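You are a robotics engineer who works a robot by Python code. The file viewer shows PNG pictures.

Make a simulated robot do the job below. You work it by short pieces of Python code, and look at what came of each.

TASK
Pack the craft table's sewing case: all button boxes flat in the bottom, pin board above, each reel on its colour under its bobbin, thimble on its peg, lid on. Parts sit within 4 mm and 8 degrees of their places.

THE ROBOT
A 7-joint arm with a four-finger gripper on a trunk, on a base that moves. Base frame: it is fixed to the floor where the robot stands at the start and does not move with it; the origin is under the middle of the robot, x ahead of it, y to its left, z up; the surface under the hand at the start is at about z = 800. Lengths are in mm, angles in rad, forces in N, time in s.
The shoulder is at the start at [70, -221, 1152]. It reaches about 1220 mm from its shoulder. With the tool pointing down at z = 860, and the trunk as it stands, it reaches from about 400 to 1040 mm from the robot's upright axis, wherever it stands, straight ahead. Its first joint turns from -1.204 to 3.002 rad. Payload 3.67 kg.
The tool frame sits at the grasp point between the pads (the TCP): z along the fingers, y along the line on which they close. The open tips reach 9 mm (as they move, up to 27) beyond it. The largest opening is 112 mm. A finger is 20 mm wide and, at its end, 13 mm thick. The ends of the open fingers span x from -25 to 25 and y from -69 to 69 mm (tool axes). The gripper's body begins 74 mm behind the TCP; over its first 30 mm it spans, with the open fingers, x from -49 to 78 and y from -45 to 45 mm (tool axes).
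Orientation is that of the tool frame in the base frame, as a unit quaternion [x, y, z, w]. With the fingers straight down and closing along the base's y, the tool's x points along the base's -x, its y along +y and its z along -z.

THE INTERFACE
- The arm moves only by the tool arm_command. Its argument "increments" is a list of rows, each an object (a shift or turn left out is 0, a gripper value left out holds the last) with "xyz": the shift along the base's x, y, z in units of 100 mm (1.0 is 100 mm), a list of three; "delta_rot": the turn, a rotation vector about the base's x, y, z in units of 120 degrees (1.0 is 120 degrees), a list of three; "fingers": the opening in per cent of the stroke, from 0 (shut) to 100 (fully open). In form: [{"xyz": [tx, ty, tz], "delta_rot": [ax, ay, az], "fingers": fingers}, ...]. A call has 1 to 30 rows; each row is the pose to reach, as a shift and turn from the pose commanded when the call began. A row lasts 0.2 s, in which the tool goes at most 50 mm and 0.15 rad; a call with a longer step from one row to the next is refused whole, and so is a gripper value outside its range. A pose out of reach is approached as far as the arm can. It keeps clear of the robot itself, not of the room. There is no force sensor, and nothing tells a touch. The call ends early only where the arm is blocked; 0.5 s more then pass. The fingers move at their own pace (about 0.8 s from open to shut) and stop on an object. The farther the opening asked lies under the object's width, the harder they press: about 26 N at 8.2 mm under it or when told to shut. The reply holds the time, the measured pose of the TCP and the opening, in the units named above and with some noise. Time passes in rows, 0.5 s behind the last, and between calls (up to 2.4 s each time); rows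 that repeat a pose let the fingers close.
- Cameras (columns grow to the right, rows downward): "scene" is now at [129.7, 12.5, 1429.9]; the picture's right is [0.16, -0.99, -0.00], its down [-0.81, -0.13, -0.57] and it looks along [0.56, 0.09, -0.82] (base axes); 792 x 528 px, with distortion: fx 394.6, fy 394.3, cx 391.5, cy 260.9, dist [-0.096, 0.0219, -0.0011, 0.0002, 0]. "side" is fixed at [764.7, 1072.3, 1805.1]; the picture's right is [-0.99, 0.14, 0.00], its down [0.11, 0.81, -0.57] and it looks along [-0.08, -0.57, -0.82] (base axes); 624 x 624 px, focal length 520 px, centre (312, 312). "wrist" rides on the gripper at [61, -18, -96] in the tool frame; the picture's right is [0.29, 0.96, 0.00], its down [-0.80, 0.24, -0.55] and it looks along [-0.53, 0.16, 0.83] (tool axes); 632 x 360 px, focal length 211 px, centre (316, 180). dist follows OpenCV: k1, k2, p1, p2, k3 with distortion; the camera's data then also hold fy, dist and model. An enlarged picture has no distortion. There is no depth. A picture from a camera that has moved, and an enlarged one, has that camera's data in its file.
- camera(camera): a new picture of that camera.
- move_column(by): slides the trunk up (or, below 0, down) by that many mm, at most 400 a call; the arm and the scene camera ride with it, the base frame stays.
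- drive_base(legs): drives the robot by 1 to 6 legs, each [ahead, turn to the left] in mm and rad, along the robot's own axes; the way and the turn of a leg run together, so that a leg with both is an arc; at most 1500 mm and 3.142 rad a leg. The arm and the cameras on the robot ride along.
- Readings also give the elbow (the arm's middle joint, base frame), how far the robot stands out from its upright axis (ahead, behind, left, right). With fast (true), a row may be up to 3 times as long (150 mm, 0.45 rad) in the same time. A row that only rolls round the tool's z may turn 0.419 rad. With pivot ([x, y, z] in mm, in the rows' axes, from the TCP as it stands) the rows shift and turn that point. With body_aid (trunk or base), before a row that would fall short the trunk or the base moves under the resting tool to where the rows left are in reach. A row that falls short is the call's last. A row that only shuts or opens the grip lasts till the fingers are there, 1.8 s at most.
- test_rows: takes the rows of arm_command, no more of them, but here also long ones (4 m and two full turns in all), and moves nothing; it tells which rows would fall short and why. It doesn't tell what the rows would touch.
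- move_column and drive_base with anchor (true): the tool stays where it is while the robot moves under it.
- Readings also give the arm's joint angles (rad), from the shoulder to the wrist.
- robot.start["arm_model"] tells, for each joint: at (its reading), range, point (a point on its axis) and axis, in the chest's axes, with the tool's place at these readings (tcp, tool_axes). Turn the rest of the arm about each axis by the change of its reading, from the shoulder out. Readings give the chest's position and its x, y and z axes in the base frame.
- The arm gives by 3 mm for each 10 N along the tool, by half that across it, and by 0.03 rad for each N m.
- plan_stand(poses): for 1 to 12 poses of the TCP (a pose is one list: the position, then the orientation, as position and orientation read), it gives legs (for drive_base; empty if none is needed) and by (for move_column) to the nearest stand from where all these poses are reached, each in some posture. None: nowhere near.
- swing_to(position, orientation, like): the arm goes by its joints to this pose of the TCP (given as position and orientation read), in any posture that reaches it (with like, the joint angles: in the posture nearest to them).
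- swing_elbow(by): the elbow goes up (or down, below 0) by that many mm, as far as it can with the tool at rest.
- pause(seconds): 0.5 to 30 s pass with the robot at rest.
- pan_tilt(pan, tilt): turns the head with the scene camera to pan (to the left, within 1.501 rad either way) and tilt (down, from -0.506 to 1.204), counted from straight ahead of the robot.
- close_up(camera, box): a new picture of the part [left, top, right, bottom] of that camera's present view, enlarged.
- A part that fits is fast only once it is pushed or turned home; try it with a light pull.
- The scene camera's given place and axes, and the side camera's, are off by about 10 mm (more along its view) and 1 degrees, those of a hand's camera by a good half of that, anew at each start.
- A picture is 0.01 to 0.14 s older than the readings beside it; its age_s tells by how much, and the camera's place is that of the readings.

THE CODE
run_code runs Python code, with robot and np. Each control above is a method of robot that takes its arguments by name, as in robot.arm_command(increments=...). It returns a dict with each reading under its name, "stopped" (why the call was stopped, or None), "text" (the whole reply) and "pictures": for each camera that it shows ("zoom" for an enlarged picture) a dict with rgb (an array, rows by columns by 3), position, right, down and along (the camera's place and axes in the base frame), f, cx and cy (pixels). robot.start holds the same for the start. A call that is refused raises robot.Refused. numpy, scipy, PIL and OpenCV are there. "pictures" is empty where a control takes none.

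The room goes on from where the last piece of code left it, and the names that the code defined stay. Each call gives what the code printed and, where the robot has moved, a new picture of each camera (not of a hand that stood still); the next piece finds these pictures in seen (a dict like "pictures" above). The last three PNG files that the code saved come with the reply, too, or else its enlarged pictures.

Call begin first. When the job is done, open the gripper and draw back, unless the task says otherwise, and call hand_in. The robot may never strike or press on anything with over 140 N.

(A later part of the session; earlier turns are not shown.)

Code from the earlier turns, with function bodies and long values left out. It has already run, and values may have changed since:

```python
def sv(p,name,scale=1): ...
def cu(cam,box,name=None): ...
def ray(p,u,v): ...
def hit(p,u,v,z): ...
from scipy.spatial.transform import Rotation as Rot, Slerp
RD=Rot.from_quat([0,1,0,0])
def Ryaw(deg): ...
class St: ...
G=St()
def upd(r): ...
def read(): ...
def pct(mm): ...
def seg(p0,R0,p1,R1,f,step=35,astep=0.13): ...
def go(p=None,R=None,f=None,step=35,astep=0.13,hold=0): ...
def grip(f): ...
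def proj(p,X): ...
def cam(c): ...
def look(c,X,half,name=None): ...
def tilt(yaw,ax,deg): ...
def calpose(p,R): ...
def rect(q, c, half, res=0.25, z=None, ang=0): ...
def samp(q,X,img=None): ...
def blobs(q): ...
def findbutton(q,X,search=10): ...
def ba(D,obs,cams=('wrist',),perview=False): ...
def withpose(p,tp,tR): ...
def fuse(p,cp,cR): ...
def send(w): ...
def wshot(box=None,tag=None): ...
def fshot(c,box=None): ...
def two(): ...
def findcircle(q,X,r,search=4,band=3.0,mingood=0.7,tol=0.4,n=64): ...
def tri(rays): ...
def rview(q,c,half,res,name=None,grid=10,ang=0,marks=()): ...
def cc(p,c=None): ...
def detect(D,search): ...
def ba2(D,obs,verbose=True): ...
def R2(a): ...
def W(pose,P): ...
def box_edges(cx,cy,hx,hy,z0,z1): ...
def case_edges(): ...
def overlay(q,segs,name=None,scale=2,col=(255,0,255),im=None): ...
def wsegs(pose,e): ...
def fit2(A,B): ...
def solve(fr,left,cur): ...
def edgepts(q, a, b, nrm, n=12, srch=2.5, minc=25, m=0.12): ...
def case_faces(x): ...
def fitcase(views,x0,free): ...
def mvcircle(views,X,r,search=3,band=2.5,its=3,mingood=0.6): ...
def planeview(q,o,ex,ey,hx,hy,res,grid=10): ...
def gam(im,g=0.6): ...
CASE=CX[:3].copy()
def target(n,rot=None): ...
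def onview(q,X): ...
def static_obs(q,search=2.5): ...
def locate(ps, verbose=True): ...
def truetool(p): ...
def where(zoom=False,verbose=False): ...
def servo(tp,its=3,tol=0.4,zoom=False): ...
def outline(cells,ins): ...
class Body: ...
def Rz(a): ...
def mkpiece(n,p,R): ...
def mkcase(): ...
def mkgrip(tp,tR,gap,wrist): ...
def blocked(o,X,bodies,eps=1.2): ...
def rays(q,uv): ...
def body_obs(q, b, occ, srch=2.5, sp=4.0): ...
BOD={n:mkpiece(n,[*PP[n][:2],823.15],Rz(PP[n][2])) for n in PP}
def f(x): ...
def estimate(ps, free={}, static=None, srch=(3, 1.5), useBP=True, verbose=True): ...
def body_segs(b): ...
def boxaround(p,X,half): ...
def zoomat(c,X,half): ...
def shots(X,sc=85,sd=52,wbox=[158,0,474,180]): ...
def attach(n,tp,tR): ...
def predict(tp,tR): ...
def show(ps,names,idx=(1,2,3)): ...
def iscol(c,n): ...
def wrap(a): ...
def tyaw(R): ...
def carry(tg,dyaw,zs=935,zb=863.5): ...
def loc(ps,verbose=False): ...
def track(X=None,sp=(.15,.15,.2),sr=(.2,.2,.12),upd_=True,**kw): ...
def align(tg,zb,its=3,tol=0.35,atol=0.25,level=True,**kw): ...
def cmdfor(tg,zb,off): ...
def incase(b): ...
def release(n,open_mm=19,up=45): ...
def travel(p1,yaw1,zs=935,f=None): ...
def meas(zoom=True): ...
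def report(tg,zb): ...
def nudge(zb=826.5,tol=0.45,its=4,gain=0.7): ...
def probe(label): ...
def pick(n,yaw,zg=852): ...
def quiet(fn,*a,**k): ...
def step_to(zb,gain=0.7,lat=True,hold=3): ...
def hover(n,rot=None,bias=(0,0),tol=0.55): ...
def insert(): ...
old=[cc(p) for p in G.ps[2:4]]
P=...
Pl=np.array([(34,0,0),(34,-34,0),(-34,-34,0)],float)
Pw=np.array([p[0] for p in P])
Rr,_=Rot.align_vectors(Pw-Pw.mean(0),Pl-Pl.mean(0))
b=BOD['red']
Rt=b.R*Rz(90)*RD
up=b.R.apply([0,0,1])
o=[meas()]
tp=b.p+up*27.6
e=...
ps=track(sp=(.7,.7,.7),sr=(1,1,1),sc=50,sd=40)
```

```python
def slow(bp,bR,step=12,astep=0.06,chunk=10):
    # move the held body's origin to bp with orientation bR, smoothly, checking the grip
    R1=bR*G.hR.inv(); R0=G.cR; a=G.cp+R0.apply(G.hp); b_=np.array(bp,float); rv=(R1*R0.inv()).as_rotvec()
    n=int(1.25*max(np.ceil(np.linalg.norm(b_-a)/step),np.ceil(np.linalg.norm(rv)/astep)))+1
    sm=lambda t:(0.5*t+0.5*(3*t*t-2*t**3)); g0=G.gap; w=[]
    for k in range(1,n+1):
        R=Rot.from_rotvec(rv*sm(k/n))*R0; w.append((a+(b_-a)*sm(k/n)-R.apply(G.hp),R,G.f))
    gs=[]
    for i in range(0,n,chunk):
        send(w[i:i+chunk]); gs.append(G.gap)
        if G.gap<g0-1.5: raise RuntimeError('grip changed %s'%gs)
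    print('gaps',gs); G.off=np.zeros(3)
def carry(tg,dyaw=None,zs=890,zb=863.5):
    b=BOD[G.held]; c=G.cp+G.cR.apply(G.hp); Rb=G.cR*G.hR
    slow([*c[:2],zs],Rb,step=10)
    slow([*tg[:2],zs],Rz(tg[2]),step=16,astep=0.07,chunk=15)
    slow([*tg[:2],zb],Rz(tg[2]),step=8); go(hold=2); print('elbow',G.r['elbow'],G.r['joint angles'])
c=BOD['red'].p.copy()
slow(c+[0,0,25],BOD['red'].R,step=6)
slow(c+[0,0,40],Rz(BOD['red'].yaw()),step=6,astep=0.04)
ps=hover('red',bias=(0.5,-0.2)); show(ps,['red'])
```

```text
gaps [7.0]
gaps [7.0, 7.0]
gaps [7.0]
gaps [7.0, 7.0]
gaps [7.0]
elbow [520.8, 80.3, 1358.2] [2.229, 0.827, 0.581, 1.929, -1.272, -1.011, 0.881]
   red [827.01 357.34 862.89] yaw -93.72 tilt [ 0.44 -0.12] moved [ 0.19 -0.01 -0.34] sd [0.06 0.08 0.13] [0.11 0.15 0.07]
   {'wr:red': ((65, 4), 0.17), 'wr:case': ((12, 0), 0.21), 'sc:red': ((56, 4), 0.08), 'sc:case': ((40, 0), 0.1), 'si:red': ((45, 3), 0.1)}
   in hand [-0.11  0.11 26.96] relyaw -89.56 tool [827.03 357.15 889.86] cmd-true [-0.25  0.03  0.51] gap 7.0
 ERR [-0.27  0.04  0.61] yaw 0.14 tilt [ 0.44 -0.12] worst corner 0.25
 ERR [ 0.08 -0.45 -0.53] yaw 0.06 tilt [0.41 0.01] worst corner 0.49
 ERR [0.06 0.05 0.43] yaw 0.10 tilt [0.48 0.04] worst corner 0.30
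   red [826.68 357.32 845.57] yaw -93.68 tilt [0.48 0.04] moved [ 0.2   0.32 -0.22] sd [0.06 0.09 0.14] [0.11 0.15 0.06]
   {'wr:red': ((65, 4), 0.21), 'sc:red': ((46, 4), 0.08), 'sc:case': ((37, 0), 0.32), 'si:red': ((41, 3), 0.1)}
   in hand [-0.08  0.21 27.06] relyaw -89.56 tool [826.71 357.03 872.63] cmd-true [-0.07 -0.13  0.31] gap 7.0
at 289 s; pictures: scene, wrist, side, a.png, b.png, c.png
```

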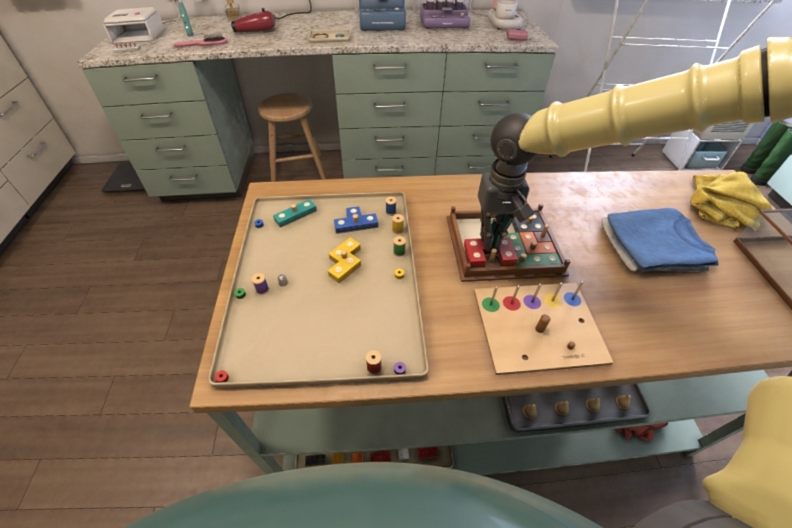

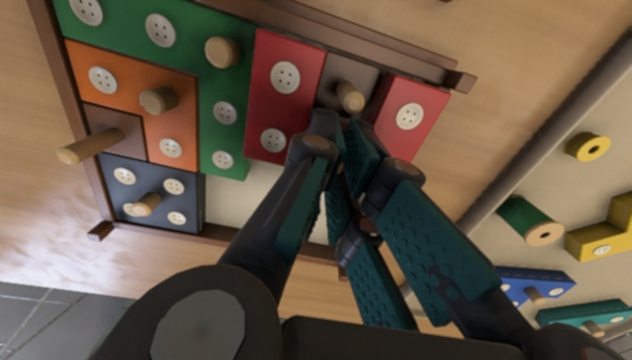

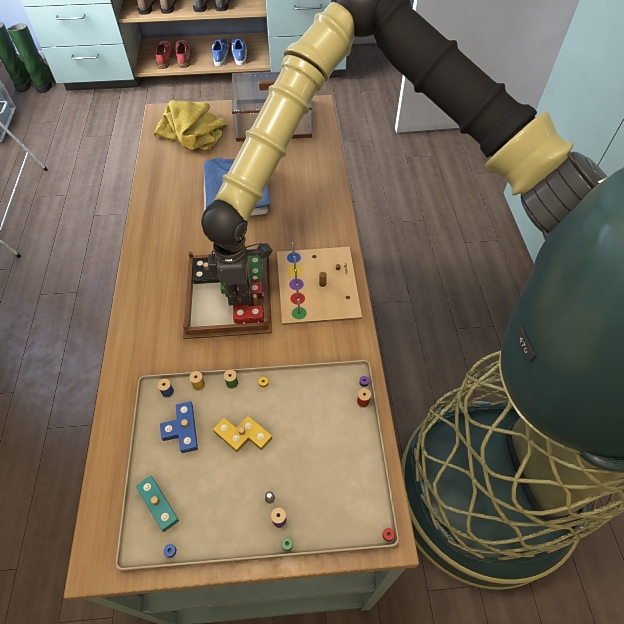

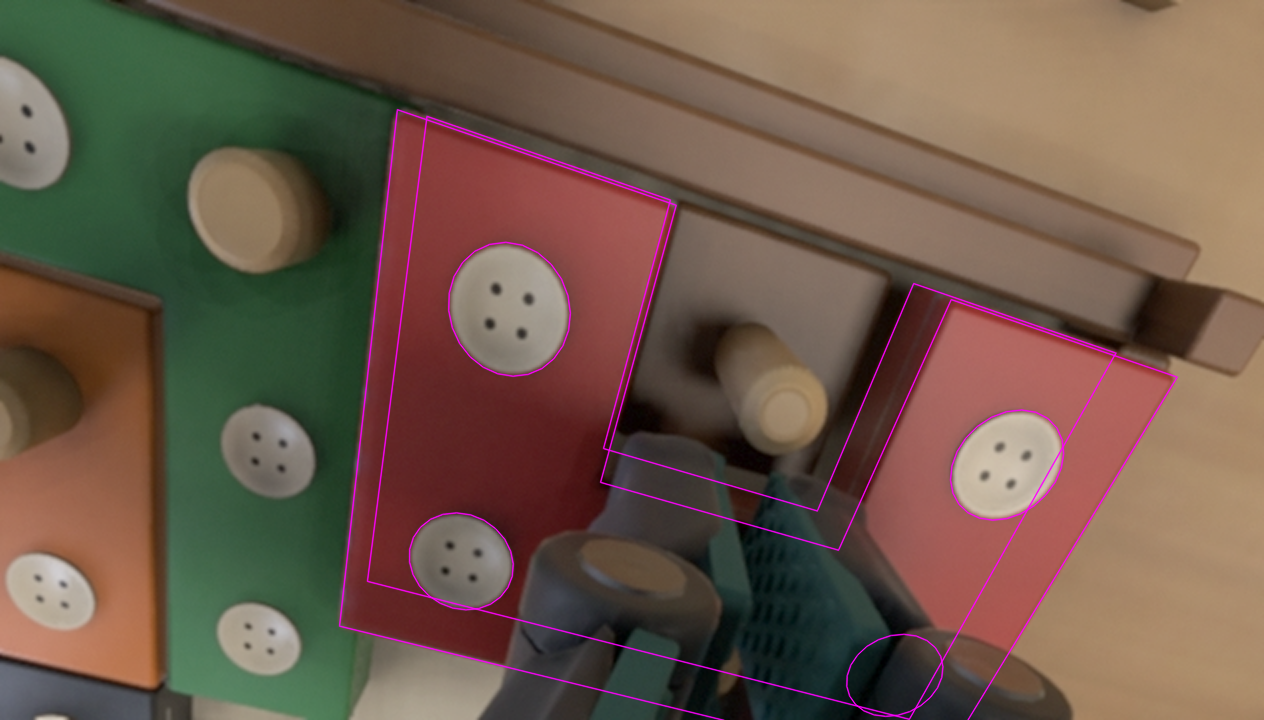

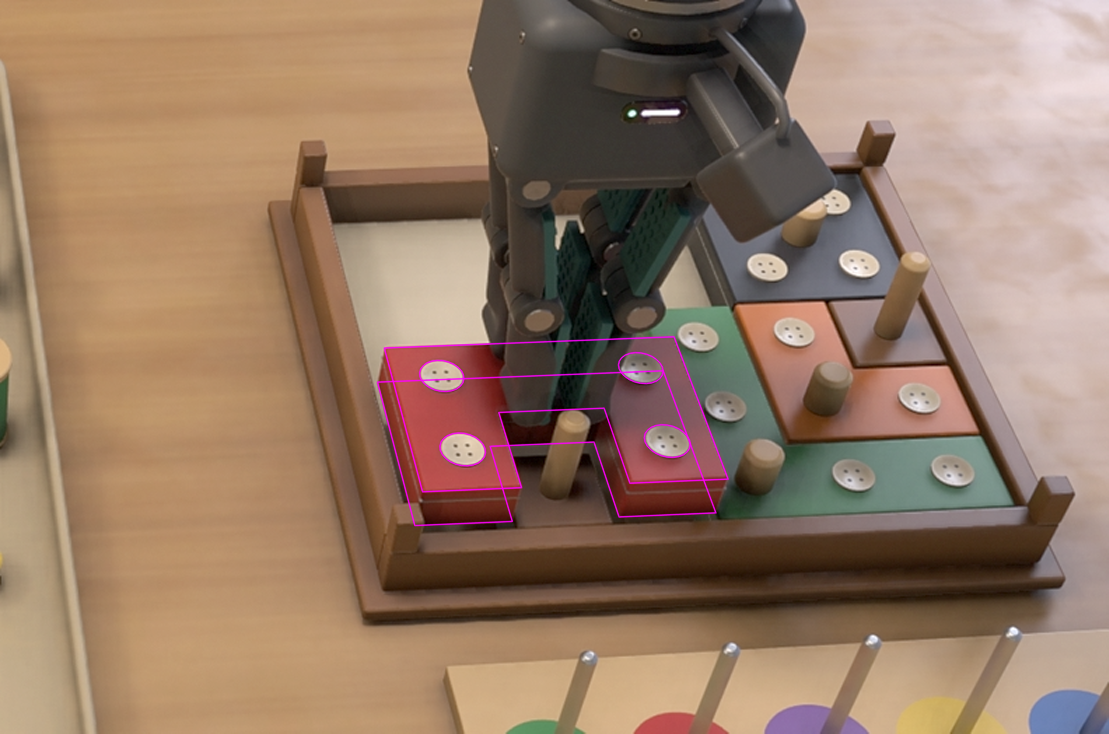

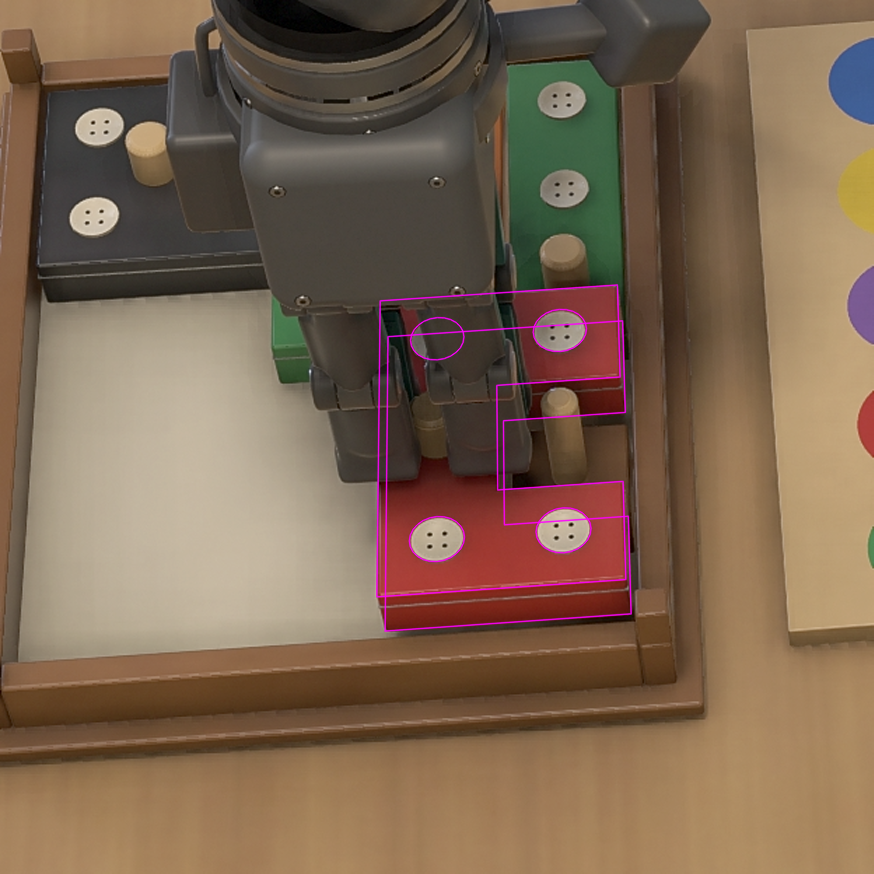

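```python
def insert(final=None,zend=826.6):
    G.ok=False
    for zb,g in ((842,0.5),(835,0.5),(829,.7),(zend,.6)):
        if zb==829 and final is not None: G.tg=final
        w,e=step_to(zb,g)
        if abs(e[2])>1.5 or np.abs(BOD[G.held].tilt()).max()>1.0 or G.gap<5.5: print('CAUGHT?',G.log); return G.ps
    G.ok=True; print(G.log); return G.ps
def tb(n,bias,rot=None):
    t=target(n,rot); t[:2]+=R2(CASE[2])@bias; return t
ps=insert(tb('red',(-0.2,0)))
if G.ok: ps=release('red')
show(ps,['red'],idx=(2,3))
```

```text
ERR [0.1  0.4  0.64] yaw -0.38 tilt [ 0.47 -0.03] worst corner 0.74
 ERR [ 0.59 -0.11 -0.05] yaw 0.10 tilt [ 0.43 -0.13] worst corner 0.82
 ERR [-0.85  1.33 -0.53] yaw 0.08 tilt [ 0.36 -0.1 ] worst corner 1.27
 ERR [-1.   -0.6  -0.86] yaw 0.05 tilt [0.4  0.09] worst corner 0.88
   red [827.06 358.22 827.46] yaw -93.63 tilt [0.4  0.09] moved [ 0.11  0.18 -0.23] sd [0.07 0.1  0.16] [0.12 0.18 0.08]
   {'wr:red': ((38, 4), 0.11), 'sc:red': ((23, 4), 0.02), 'sc:case': ((27, 0), 0.28), 'si:red': ((17, 3), 0.07)}
   in hand [-0.15  0.28 27.13] relyaw -89.51 tool [827.03 357.88 854.6 ] cmd-true [-0.89  0.13 -0.56] gap 7.0

   red [826.26 358.19 825.81] yaw -93.73 tilt [-0.06  0.19] moved [-0.8  -0.02 -1.65] sd [0.07 0.1  0.16] [0.13 0.19 0.08]
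   {'wr:red': ((35, 6), 0.06), 'wr:case': ((1, 0), 0.3), 'sc:red': ((33, 4), 0.05), 'sc:case': ((32, 0), 0.24), 'si:red': ((24, 2), 0.08)}
red in case [-34.04  51.59 825.81 -90.14] want (-34, 51, 270)
at 298 s; pictures: scene, wrist, side, a.png, b.png
```

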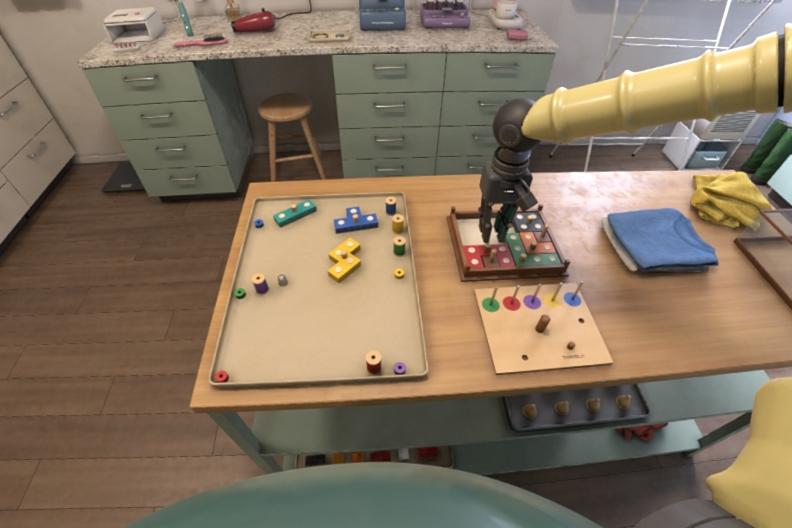

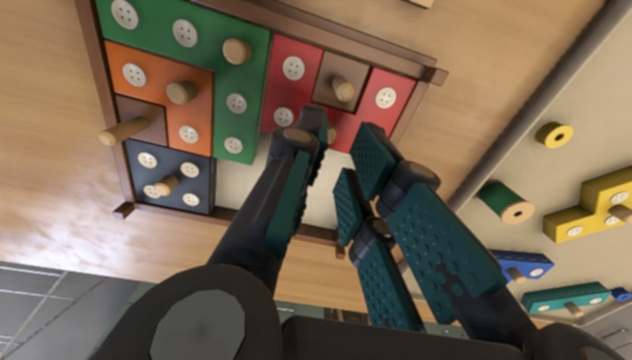

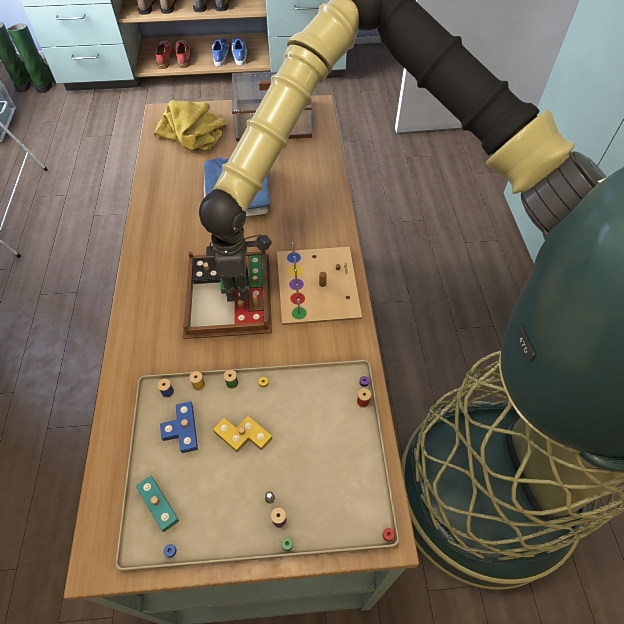

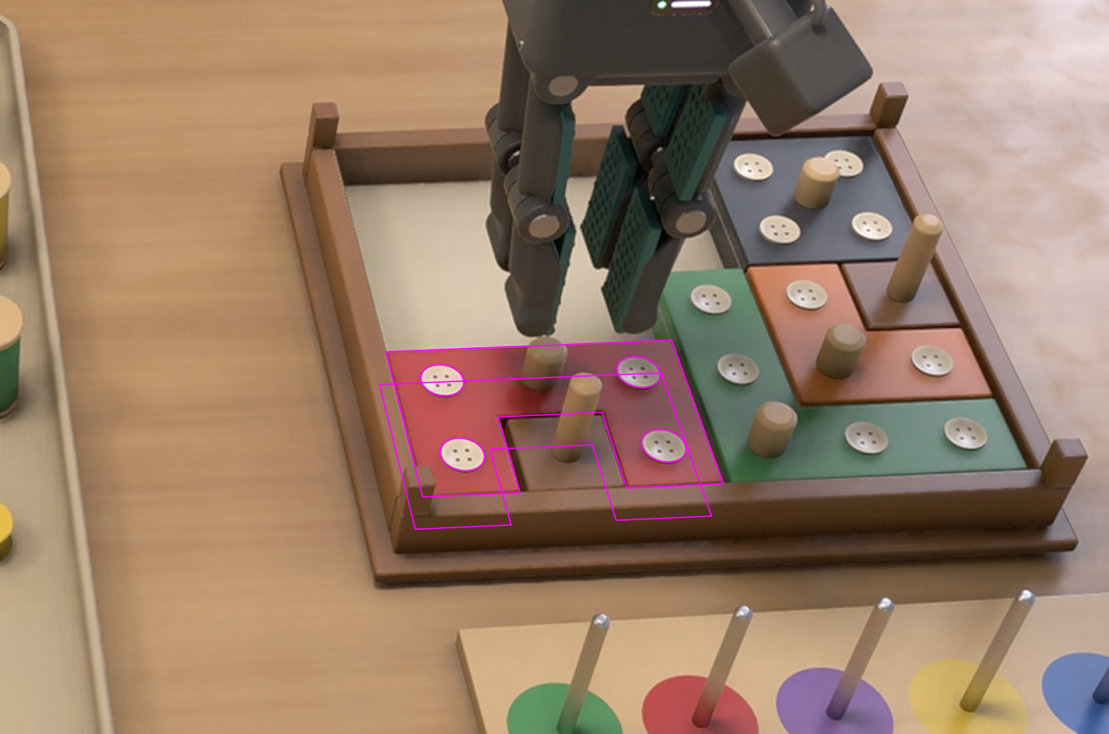

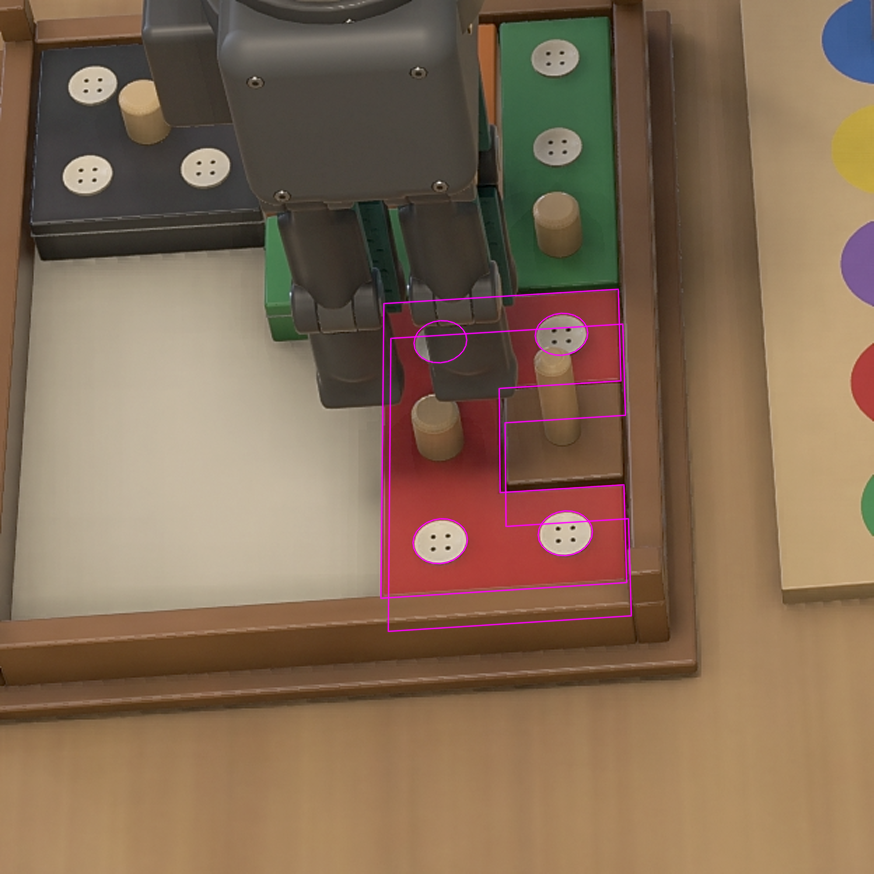

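```python
def pick(n,yaw,dz=28.0):
    b=BOD[n]; xy=b.p[:2].copy(); G.held=None; zg=b.p[2]+dz
    travel(np.r_[xy,876],yaw,f=22); o=[meas()]
    go(np.r_[xy,859]+o[0],step=6,hold=3); o.append(meas())
    go(np.r_[xy,zg]+np.average(o,0,weights=[1,2]),step=4,hold=3); o.append(meas())
    e=np.r_[xy,zg]-G.tp; print('err',e)
    for i in range(3):
        if np.abs(e).max()>0.7:
            go(G.cp+0.7*e,hold=3); o.append(meas()); e=np.r_[xy,zg]-G.tp; print('err',e)
    attach(n,G.tp,G.tR); G.hp[:2]=0
    grip(0); print('gap',G.gap)
    assert 5.8<G.gap<8.8
    go(G.cp+[0,0,22],step=4,hold=2)
    return track(sp=(.5,.5,.5),sr=(1,1,1))
ps=pick('blue',BOD['blue'].yaw()+90)
assert np.abs(BOD['blue'].tilt()).max()<1.5 and G.gap>5.8
ps=hover('blue',bias=(0,-0.7)); show(ps,['blue'])
```

```text
elbow [683.7, 290.5, 1288.5] [1.88, 0.382, 0.981, 1.515, -1.225, -1.141, -0.679]
err [ 1.14 -1.3  -0.75]
err [-0.18 -0.27  0.1 ]
gap 6.9
   blue [956.92 636.35 845.85] yaw 5.07 tilt [-0.33  0.08] moved [0.18 0.44 0.74] sd [0.11 0.08 0.16] [0.15 0.31 0.11]
   {'wr:blue': ((48, 2), 0.09), 'sc:blue': ((24, 2), 0.11), 'si:blue': ((19, 1), 0.0)}
   in hand [ 0.03  0.13 27.64] relyaw -90.32 tool [957.11 636.4  873.49] cmd-true [-0.5  -0.95 -1.07] gap 6.9
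gaps [6.9]
gaps [6.9, 6.9, 6.9]
gaps [6.9]
elbow [564.3, 128.9, 1353.7] [2.147, 0.716, 0.646, 1.763, -1.185, -1.011, 0.799]
   blue [895.93 387.19 863.09] yaw -93.29 tilt [-0.27 -0.06] moved [ 0.22  0.4  -0.43] sd [0.07 0.08 0.13] [0.21 0.15 0.09]
   {'wr:blue': ((32, 2), 0.05), 'wr:case': ((32, 0), 0.1), 'sc:blue': ((24, 2), 0.08), 'sc:case': ((15, 0), 0.33), 'si:blue': ((35, 2), 0.08)}
   in hand [-0.19  0.36 28.  ] relyaw -90.32 tool [895.61 386.57 891.08] cmd-true [ 0.56 -0.33  0.06] gap 6.9
 ERR [ 0.28 -0.6   0.41] yaw -0.29 tilt [-0.27 -0.06] worst corner 0.86
 ERR [ 0.22 -0.62 -1.01] yaw 0.20 tilt [-0.14  0.  ] worst corner 0.79
 ERR [-0.51 -0.15  0.52] yaw 0.20 tilt [-0.15 -0.08] worst corner 0.60
 ERR [-0.73  0.36  0.44] yaw -0.27 tilt [-0.08 -0.04] worst corner 1.01
 ERR [-0.16 -0.26  0.11] yaw 0.22 tilt [-0.1  -0.08] worst corner 0.49
   blue [896.37 386.85 845.89] yaw -93.80 tilt [-0.1  -0.08] moved [ 0.13  0.14 -0.  ] sd [0.08 0.09 0.14] [0.21 0.16 0.09]
   {'wr:blue': ((34, 2), 0.11), 'wr:case': ((32, 0), 0.09), 'sc:blue': ((39, 2), 0.1), 'sc:case': ((13, 0), 0.27), 'si:blue': ((36, 2), 0.1)}
   in hand [-0.2   0.28 27.97] relyaw -90.34 tool [896.07 386.26 873.86] cmd-true [-0.43 -0.72 -0.15] gap 6.9
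at 332 s; pictures: scene, wrist, side, a.png, b.png, c.png
```

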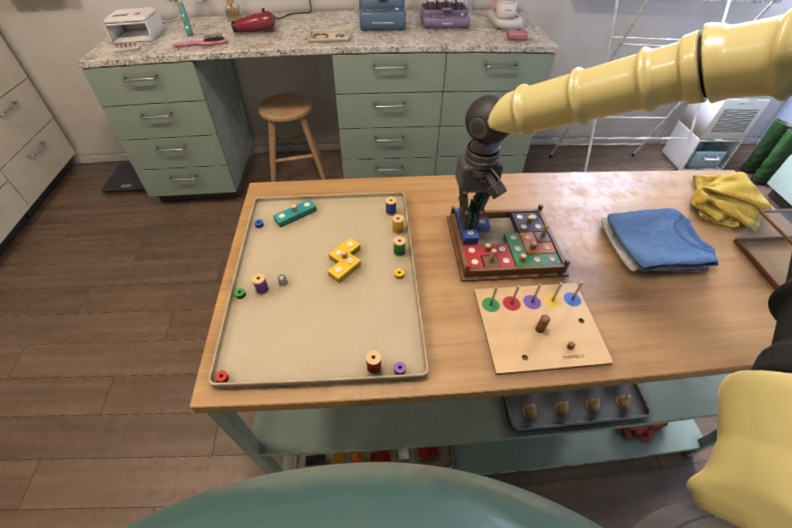

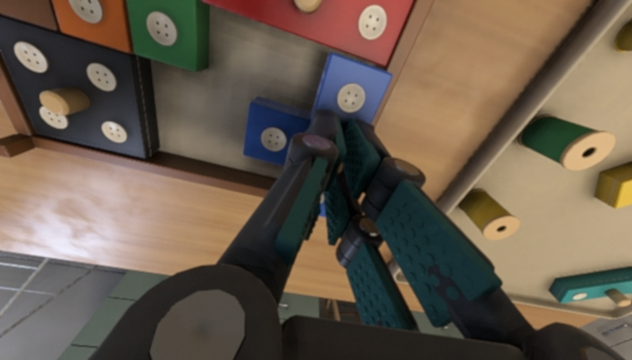

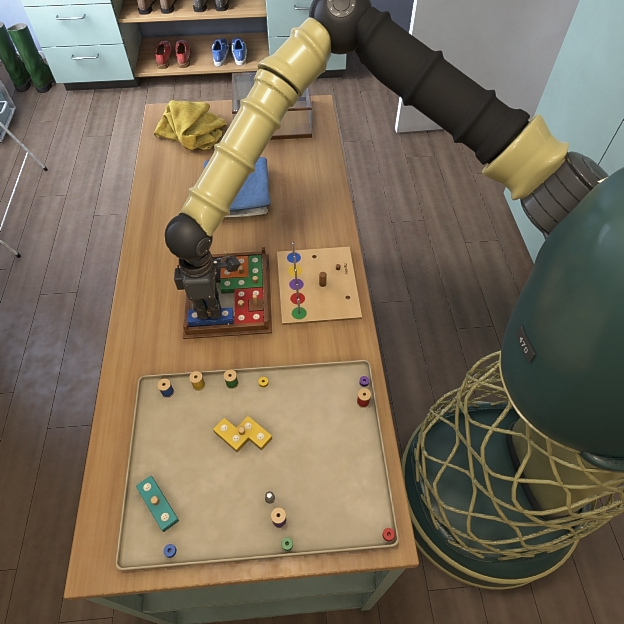

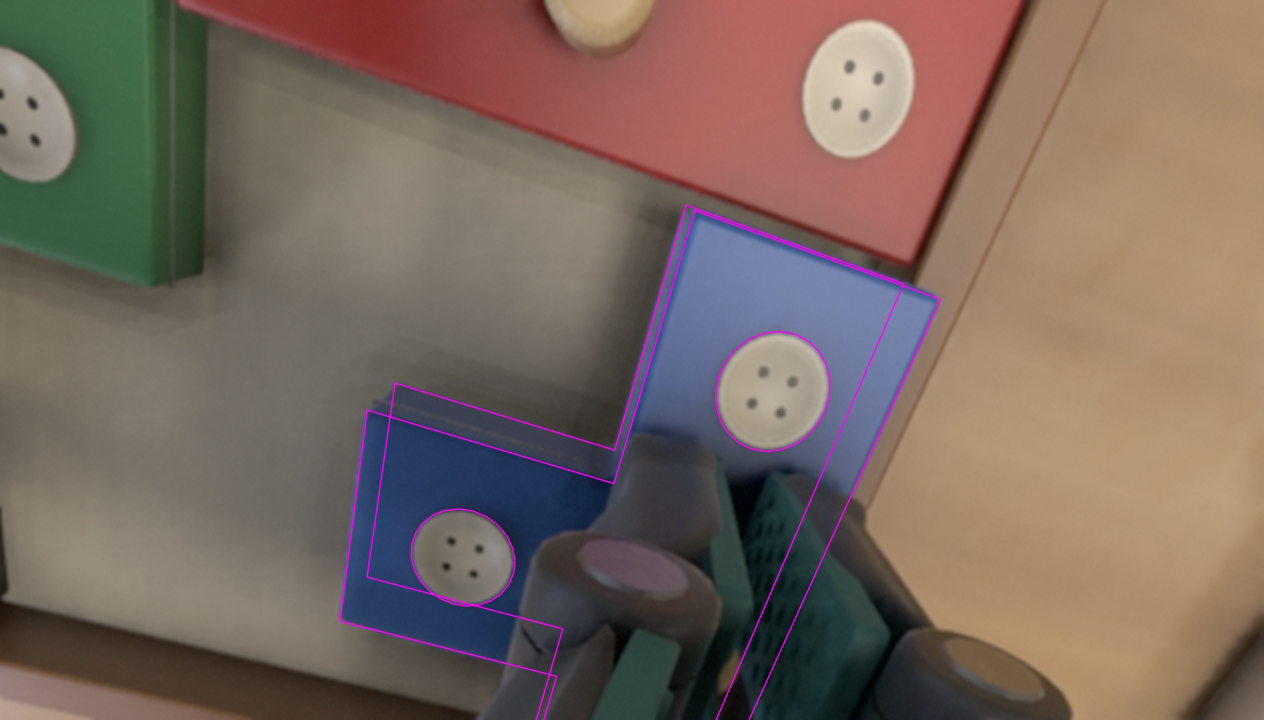

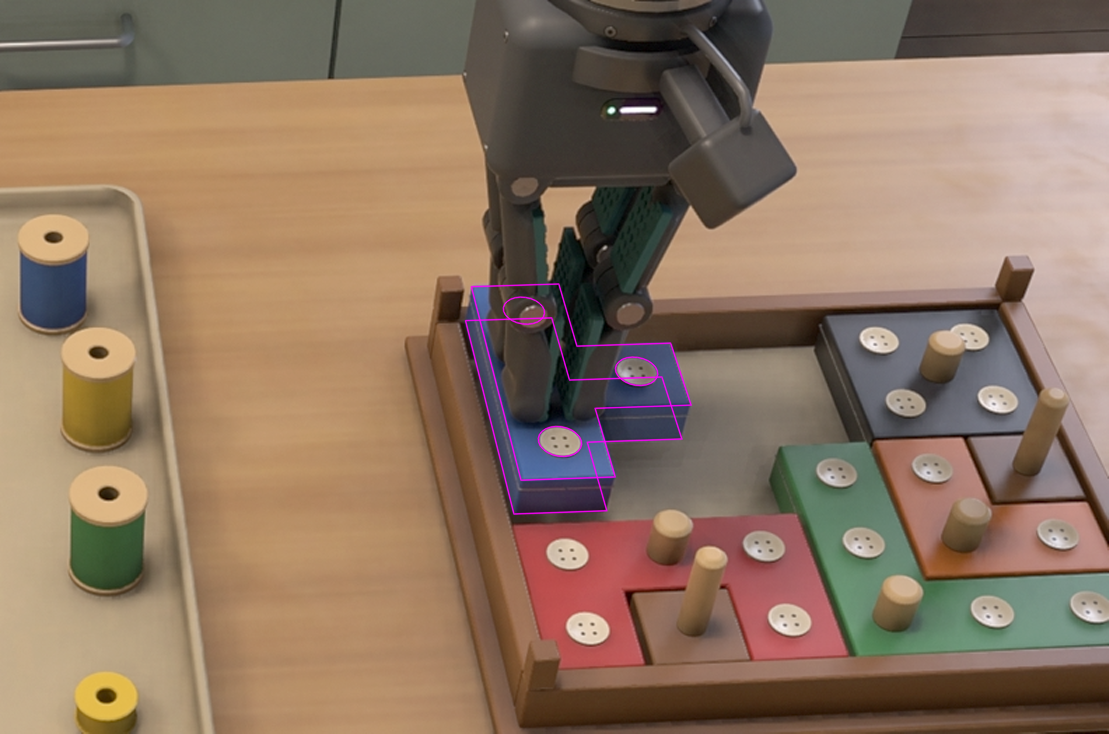

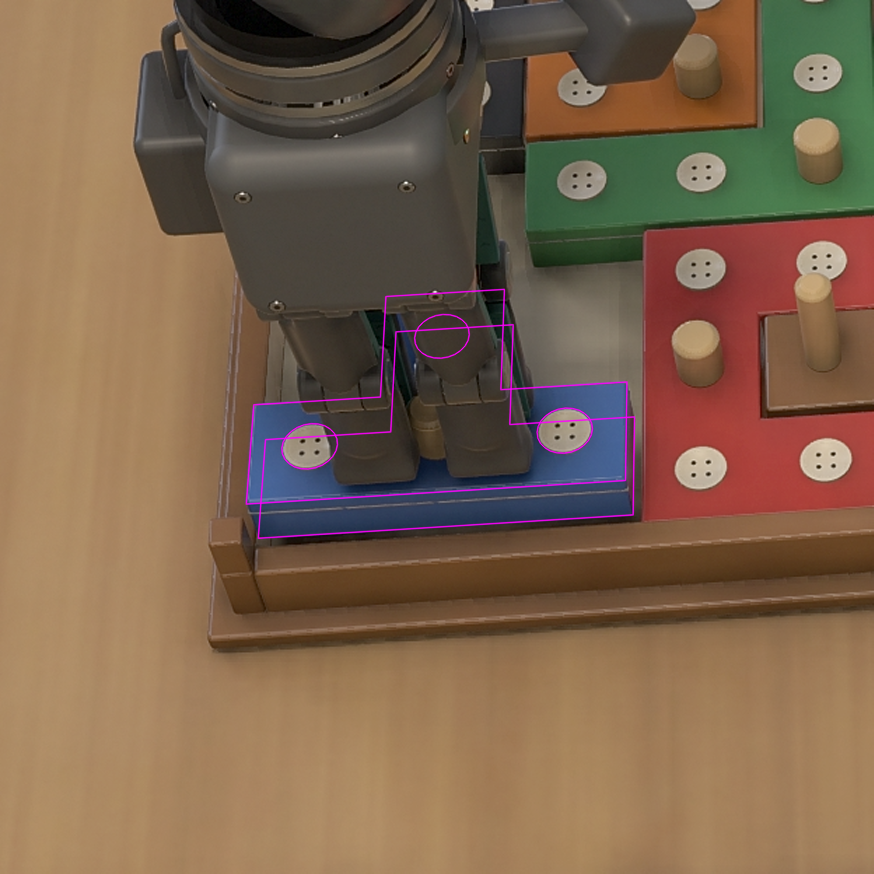

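```python
ps=insert(tb('blue',(0,0.3)))
if G.ok:
    for i in range(3):
        e=R2(-CASE[2])@(G.tg[:2]-BOD['blue'].p[:2])
        if np.abs(e).max()<0.55: break
        step_to(826.6,0.6)
    ps=release('blue')
show(ps,['blue'],idx=(2,3))
```

```text
ERR [ 0.69 -0.12 -0.07] yaw 0.24 tilt [-0.08 -0.05] worst corner 0.87
 ERR [-0.34  0.07 -0.45] yaw -0.22 tilt [0.07 0.04] worst corner 0.51
 ERR [0.44 0.   0.55] yaw -0.14 tilt [ 0.01 -0.03] worst corner 0.48
 ERR [-0.11  0.13  0.57] yaw -0.02 tilt [0.1  0.07] worst corner 0.16
   blue [896.38 387.47 826.03] yaw -93.56 tilt [0.1  0.07] moved [ 0.03  0.22 -0.11] sd [0.08 0.1  0.16] [0.23 0.17 0.1 ]
   {'wr:blue': ((39, 2), 0.09), 'wr:case': ((2, 0), 0.12), 'sc:blue': ((12, 2), 0.09), 'sc:case': ((1, 0), 0.27), 'si:blue': ((11, 2), 0.02)}
   in hand [-0.25  0.24 28.15] relyaw -90.47 tool [896.11 386.93 854.18] cmd-true [-0.14 -0.82  0.27] gap 6.9

   blue [895.91 387.22 825.58] yaw -93.22 tilt [-0.03  0.22] moved [-0.46 -0.24 -0.46] sd [0.08 0.08 0.14] [0.23 0.18 0.1 ]
   {'wr:blue': ((38, 4), 0.1), 'wr:case': ((20, 0), 0.13), 'sc:blue': ((29, 2), 0.08), 'sc:case': ((18, 0), 0.34), 'si:blue': ((15, 2), 0.09)}
blue in case [ 33.67  84.91 825.58 -89.64] want (34, 85, 270)
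at 341 s; pictures: scene, wrist, side, a.png, b.png
```

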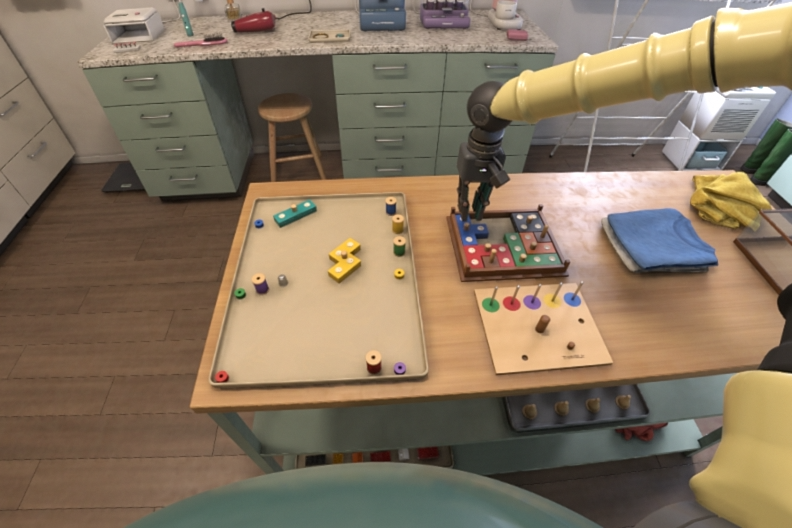

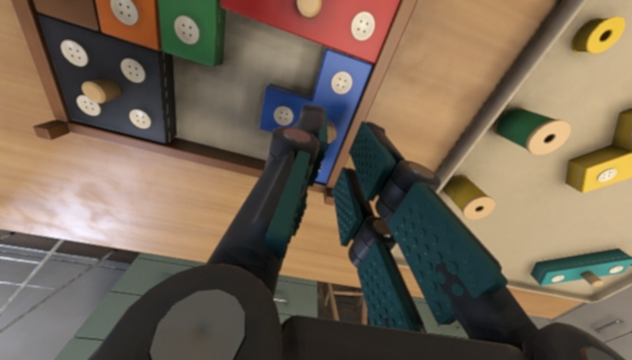

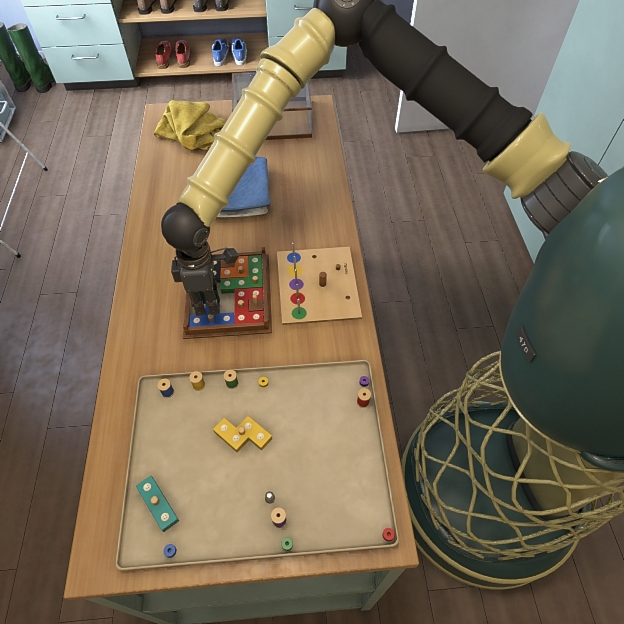

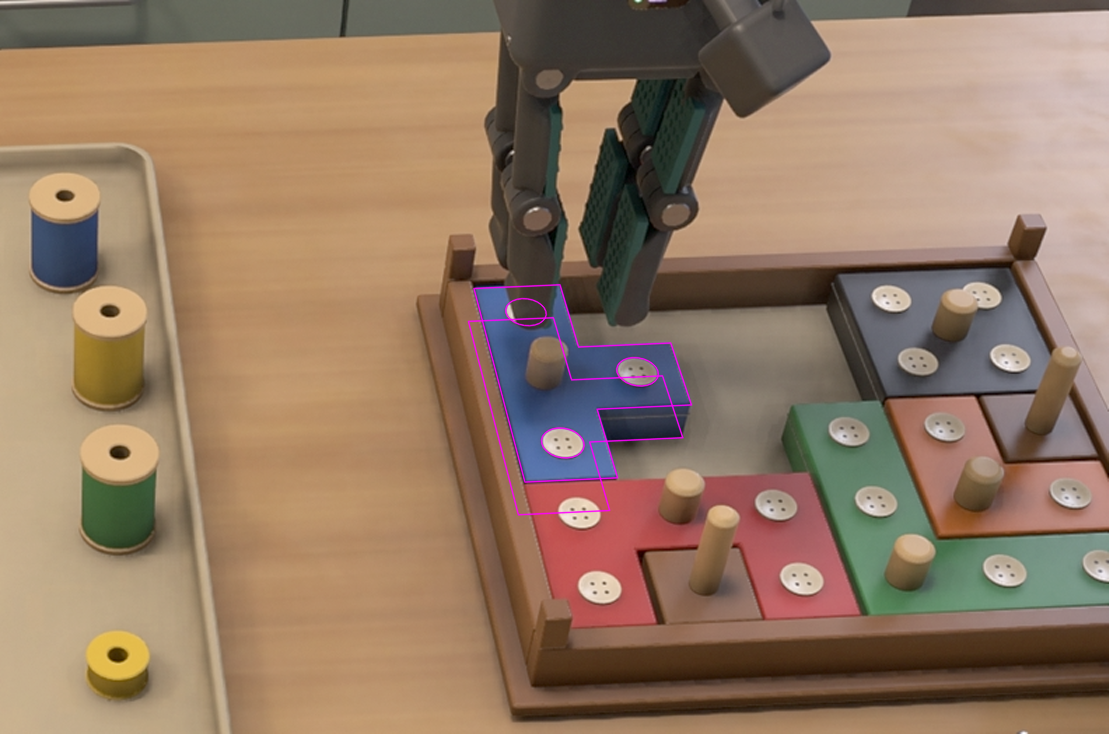

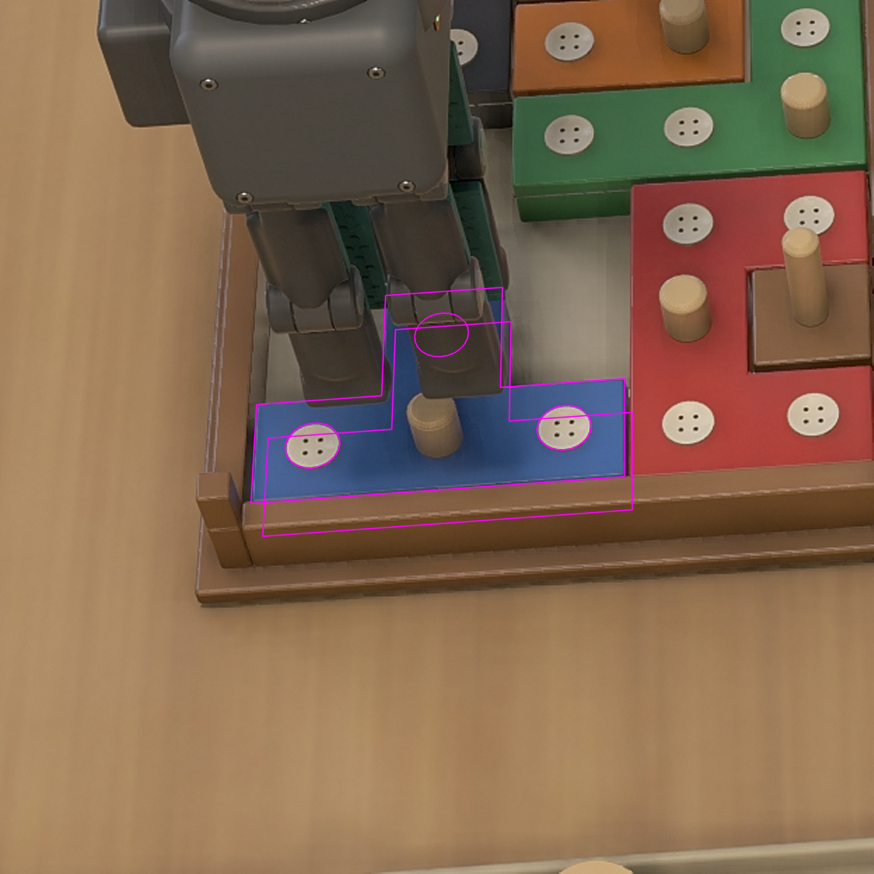

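```python
ps=pick('teal',BOD['teal'].yaw()+180)
assert np.abs(BOD['teal'].tilt()).max()<1.5 and G.gap>5.8
ps=hover('teal',rot=-90,bias=(-0.3,-0.1)); show(ps,['teal'])
```

```text
elbow [718.8, 427.2, 1242.4] [1.761, 0.117, 1.094, 1.173, -1.206, -1.244, -1.129]
err [-0.35  1.18 -1.88]
err [ 0.24  0.57 -0.48]
gap 6.7
   teal [1011.25  779.3   844.55] yaw -60.03 tilt [1.   0.47] moved [0.07 0.04 0.4 ] sd [0.12 0.1  0.22] [0.24 0.36 0.17]
   {'wr:teal': ((34, 2), 0.11), 'sc:teal': ((23, 1), 0.17), 'si:teal': ((17, 1), 0.04)}
   in hand [-0.27  0.45 28.61] relyaw -179.90 tool [1011.77  779.36  873.16] cmd-true [-0.62 -0.45 -1.25] gap 6.7
gaps [6.7]
gaps [6.7, 6.7, 6.7]
gaps [6.7]
elbow [546.8, 72.4, 1287.1] [1.986, 0.871, 0.873, 1.658, -1.333, -1.182, -0.846]
   teal [926.07 317.18 864.23] yaw -93.54 tilt [-0.56  0.63] moved [0.33 0.18 0.38] sd [0.08 0.09 0.14] [0.19 0.36 0.11]
   {'wr:teal': ((24, 2), 0.13), 'sc:teal': ((10, 1), 0.24), 'sc:case': ((9, 0), 0.47), 'si:teal': ((18, 1), 0.1)}
   in hand [-0.05 -0.12 28.01] relyaw 179.91 tool [925.57 317.23 892.23] cmd-true [-0.02 -0.17 -0.12] gap 6.7
 ERR [-0.45  0.03 -0.73] yaw -0.04 tilt [-0.56  0.63] worst corner 0.68
 ERR [-0.73 -0.89  0.12] yaw 0.34 tilt [-0.57 -0.05] worst corner 1.15
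 ERR [ 0.31 -0.24  0.38] yaw 0.04 tilt [-0.75  0.13] worst corner 0.21
   teal [925.32 317.46 845.62] yaw -93.63 tilt [-0.75  0.13] moved [-0.08  0.33 -0.35] sd [0.09 0.09 0.15] [0.2  0.32 0.12]
   {'wr:teal': ((34, 2), 0.09), 'sc:teal': ((18, 1), 0.16), 'si:teal': ((13, 1), 0.14)}
   in hand [-0.08 -0.17 28.03] relyaw 179.76 tool [925.01 317.18 873.64] cmd-true [-0.01 -1.03  0.37] gap 6.7
at 376 s; pictures: scene, wrist, side, a.png, b.png, c.png
```

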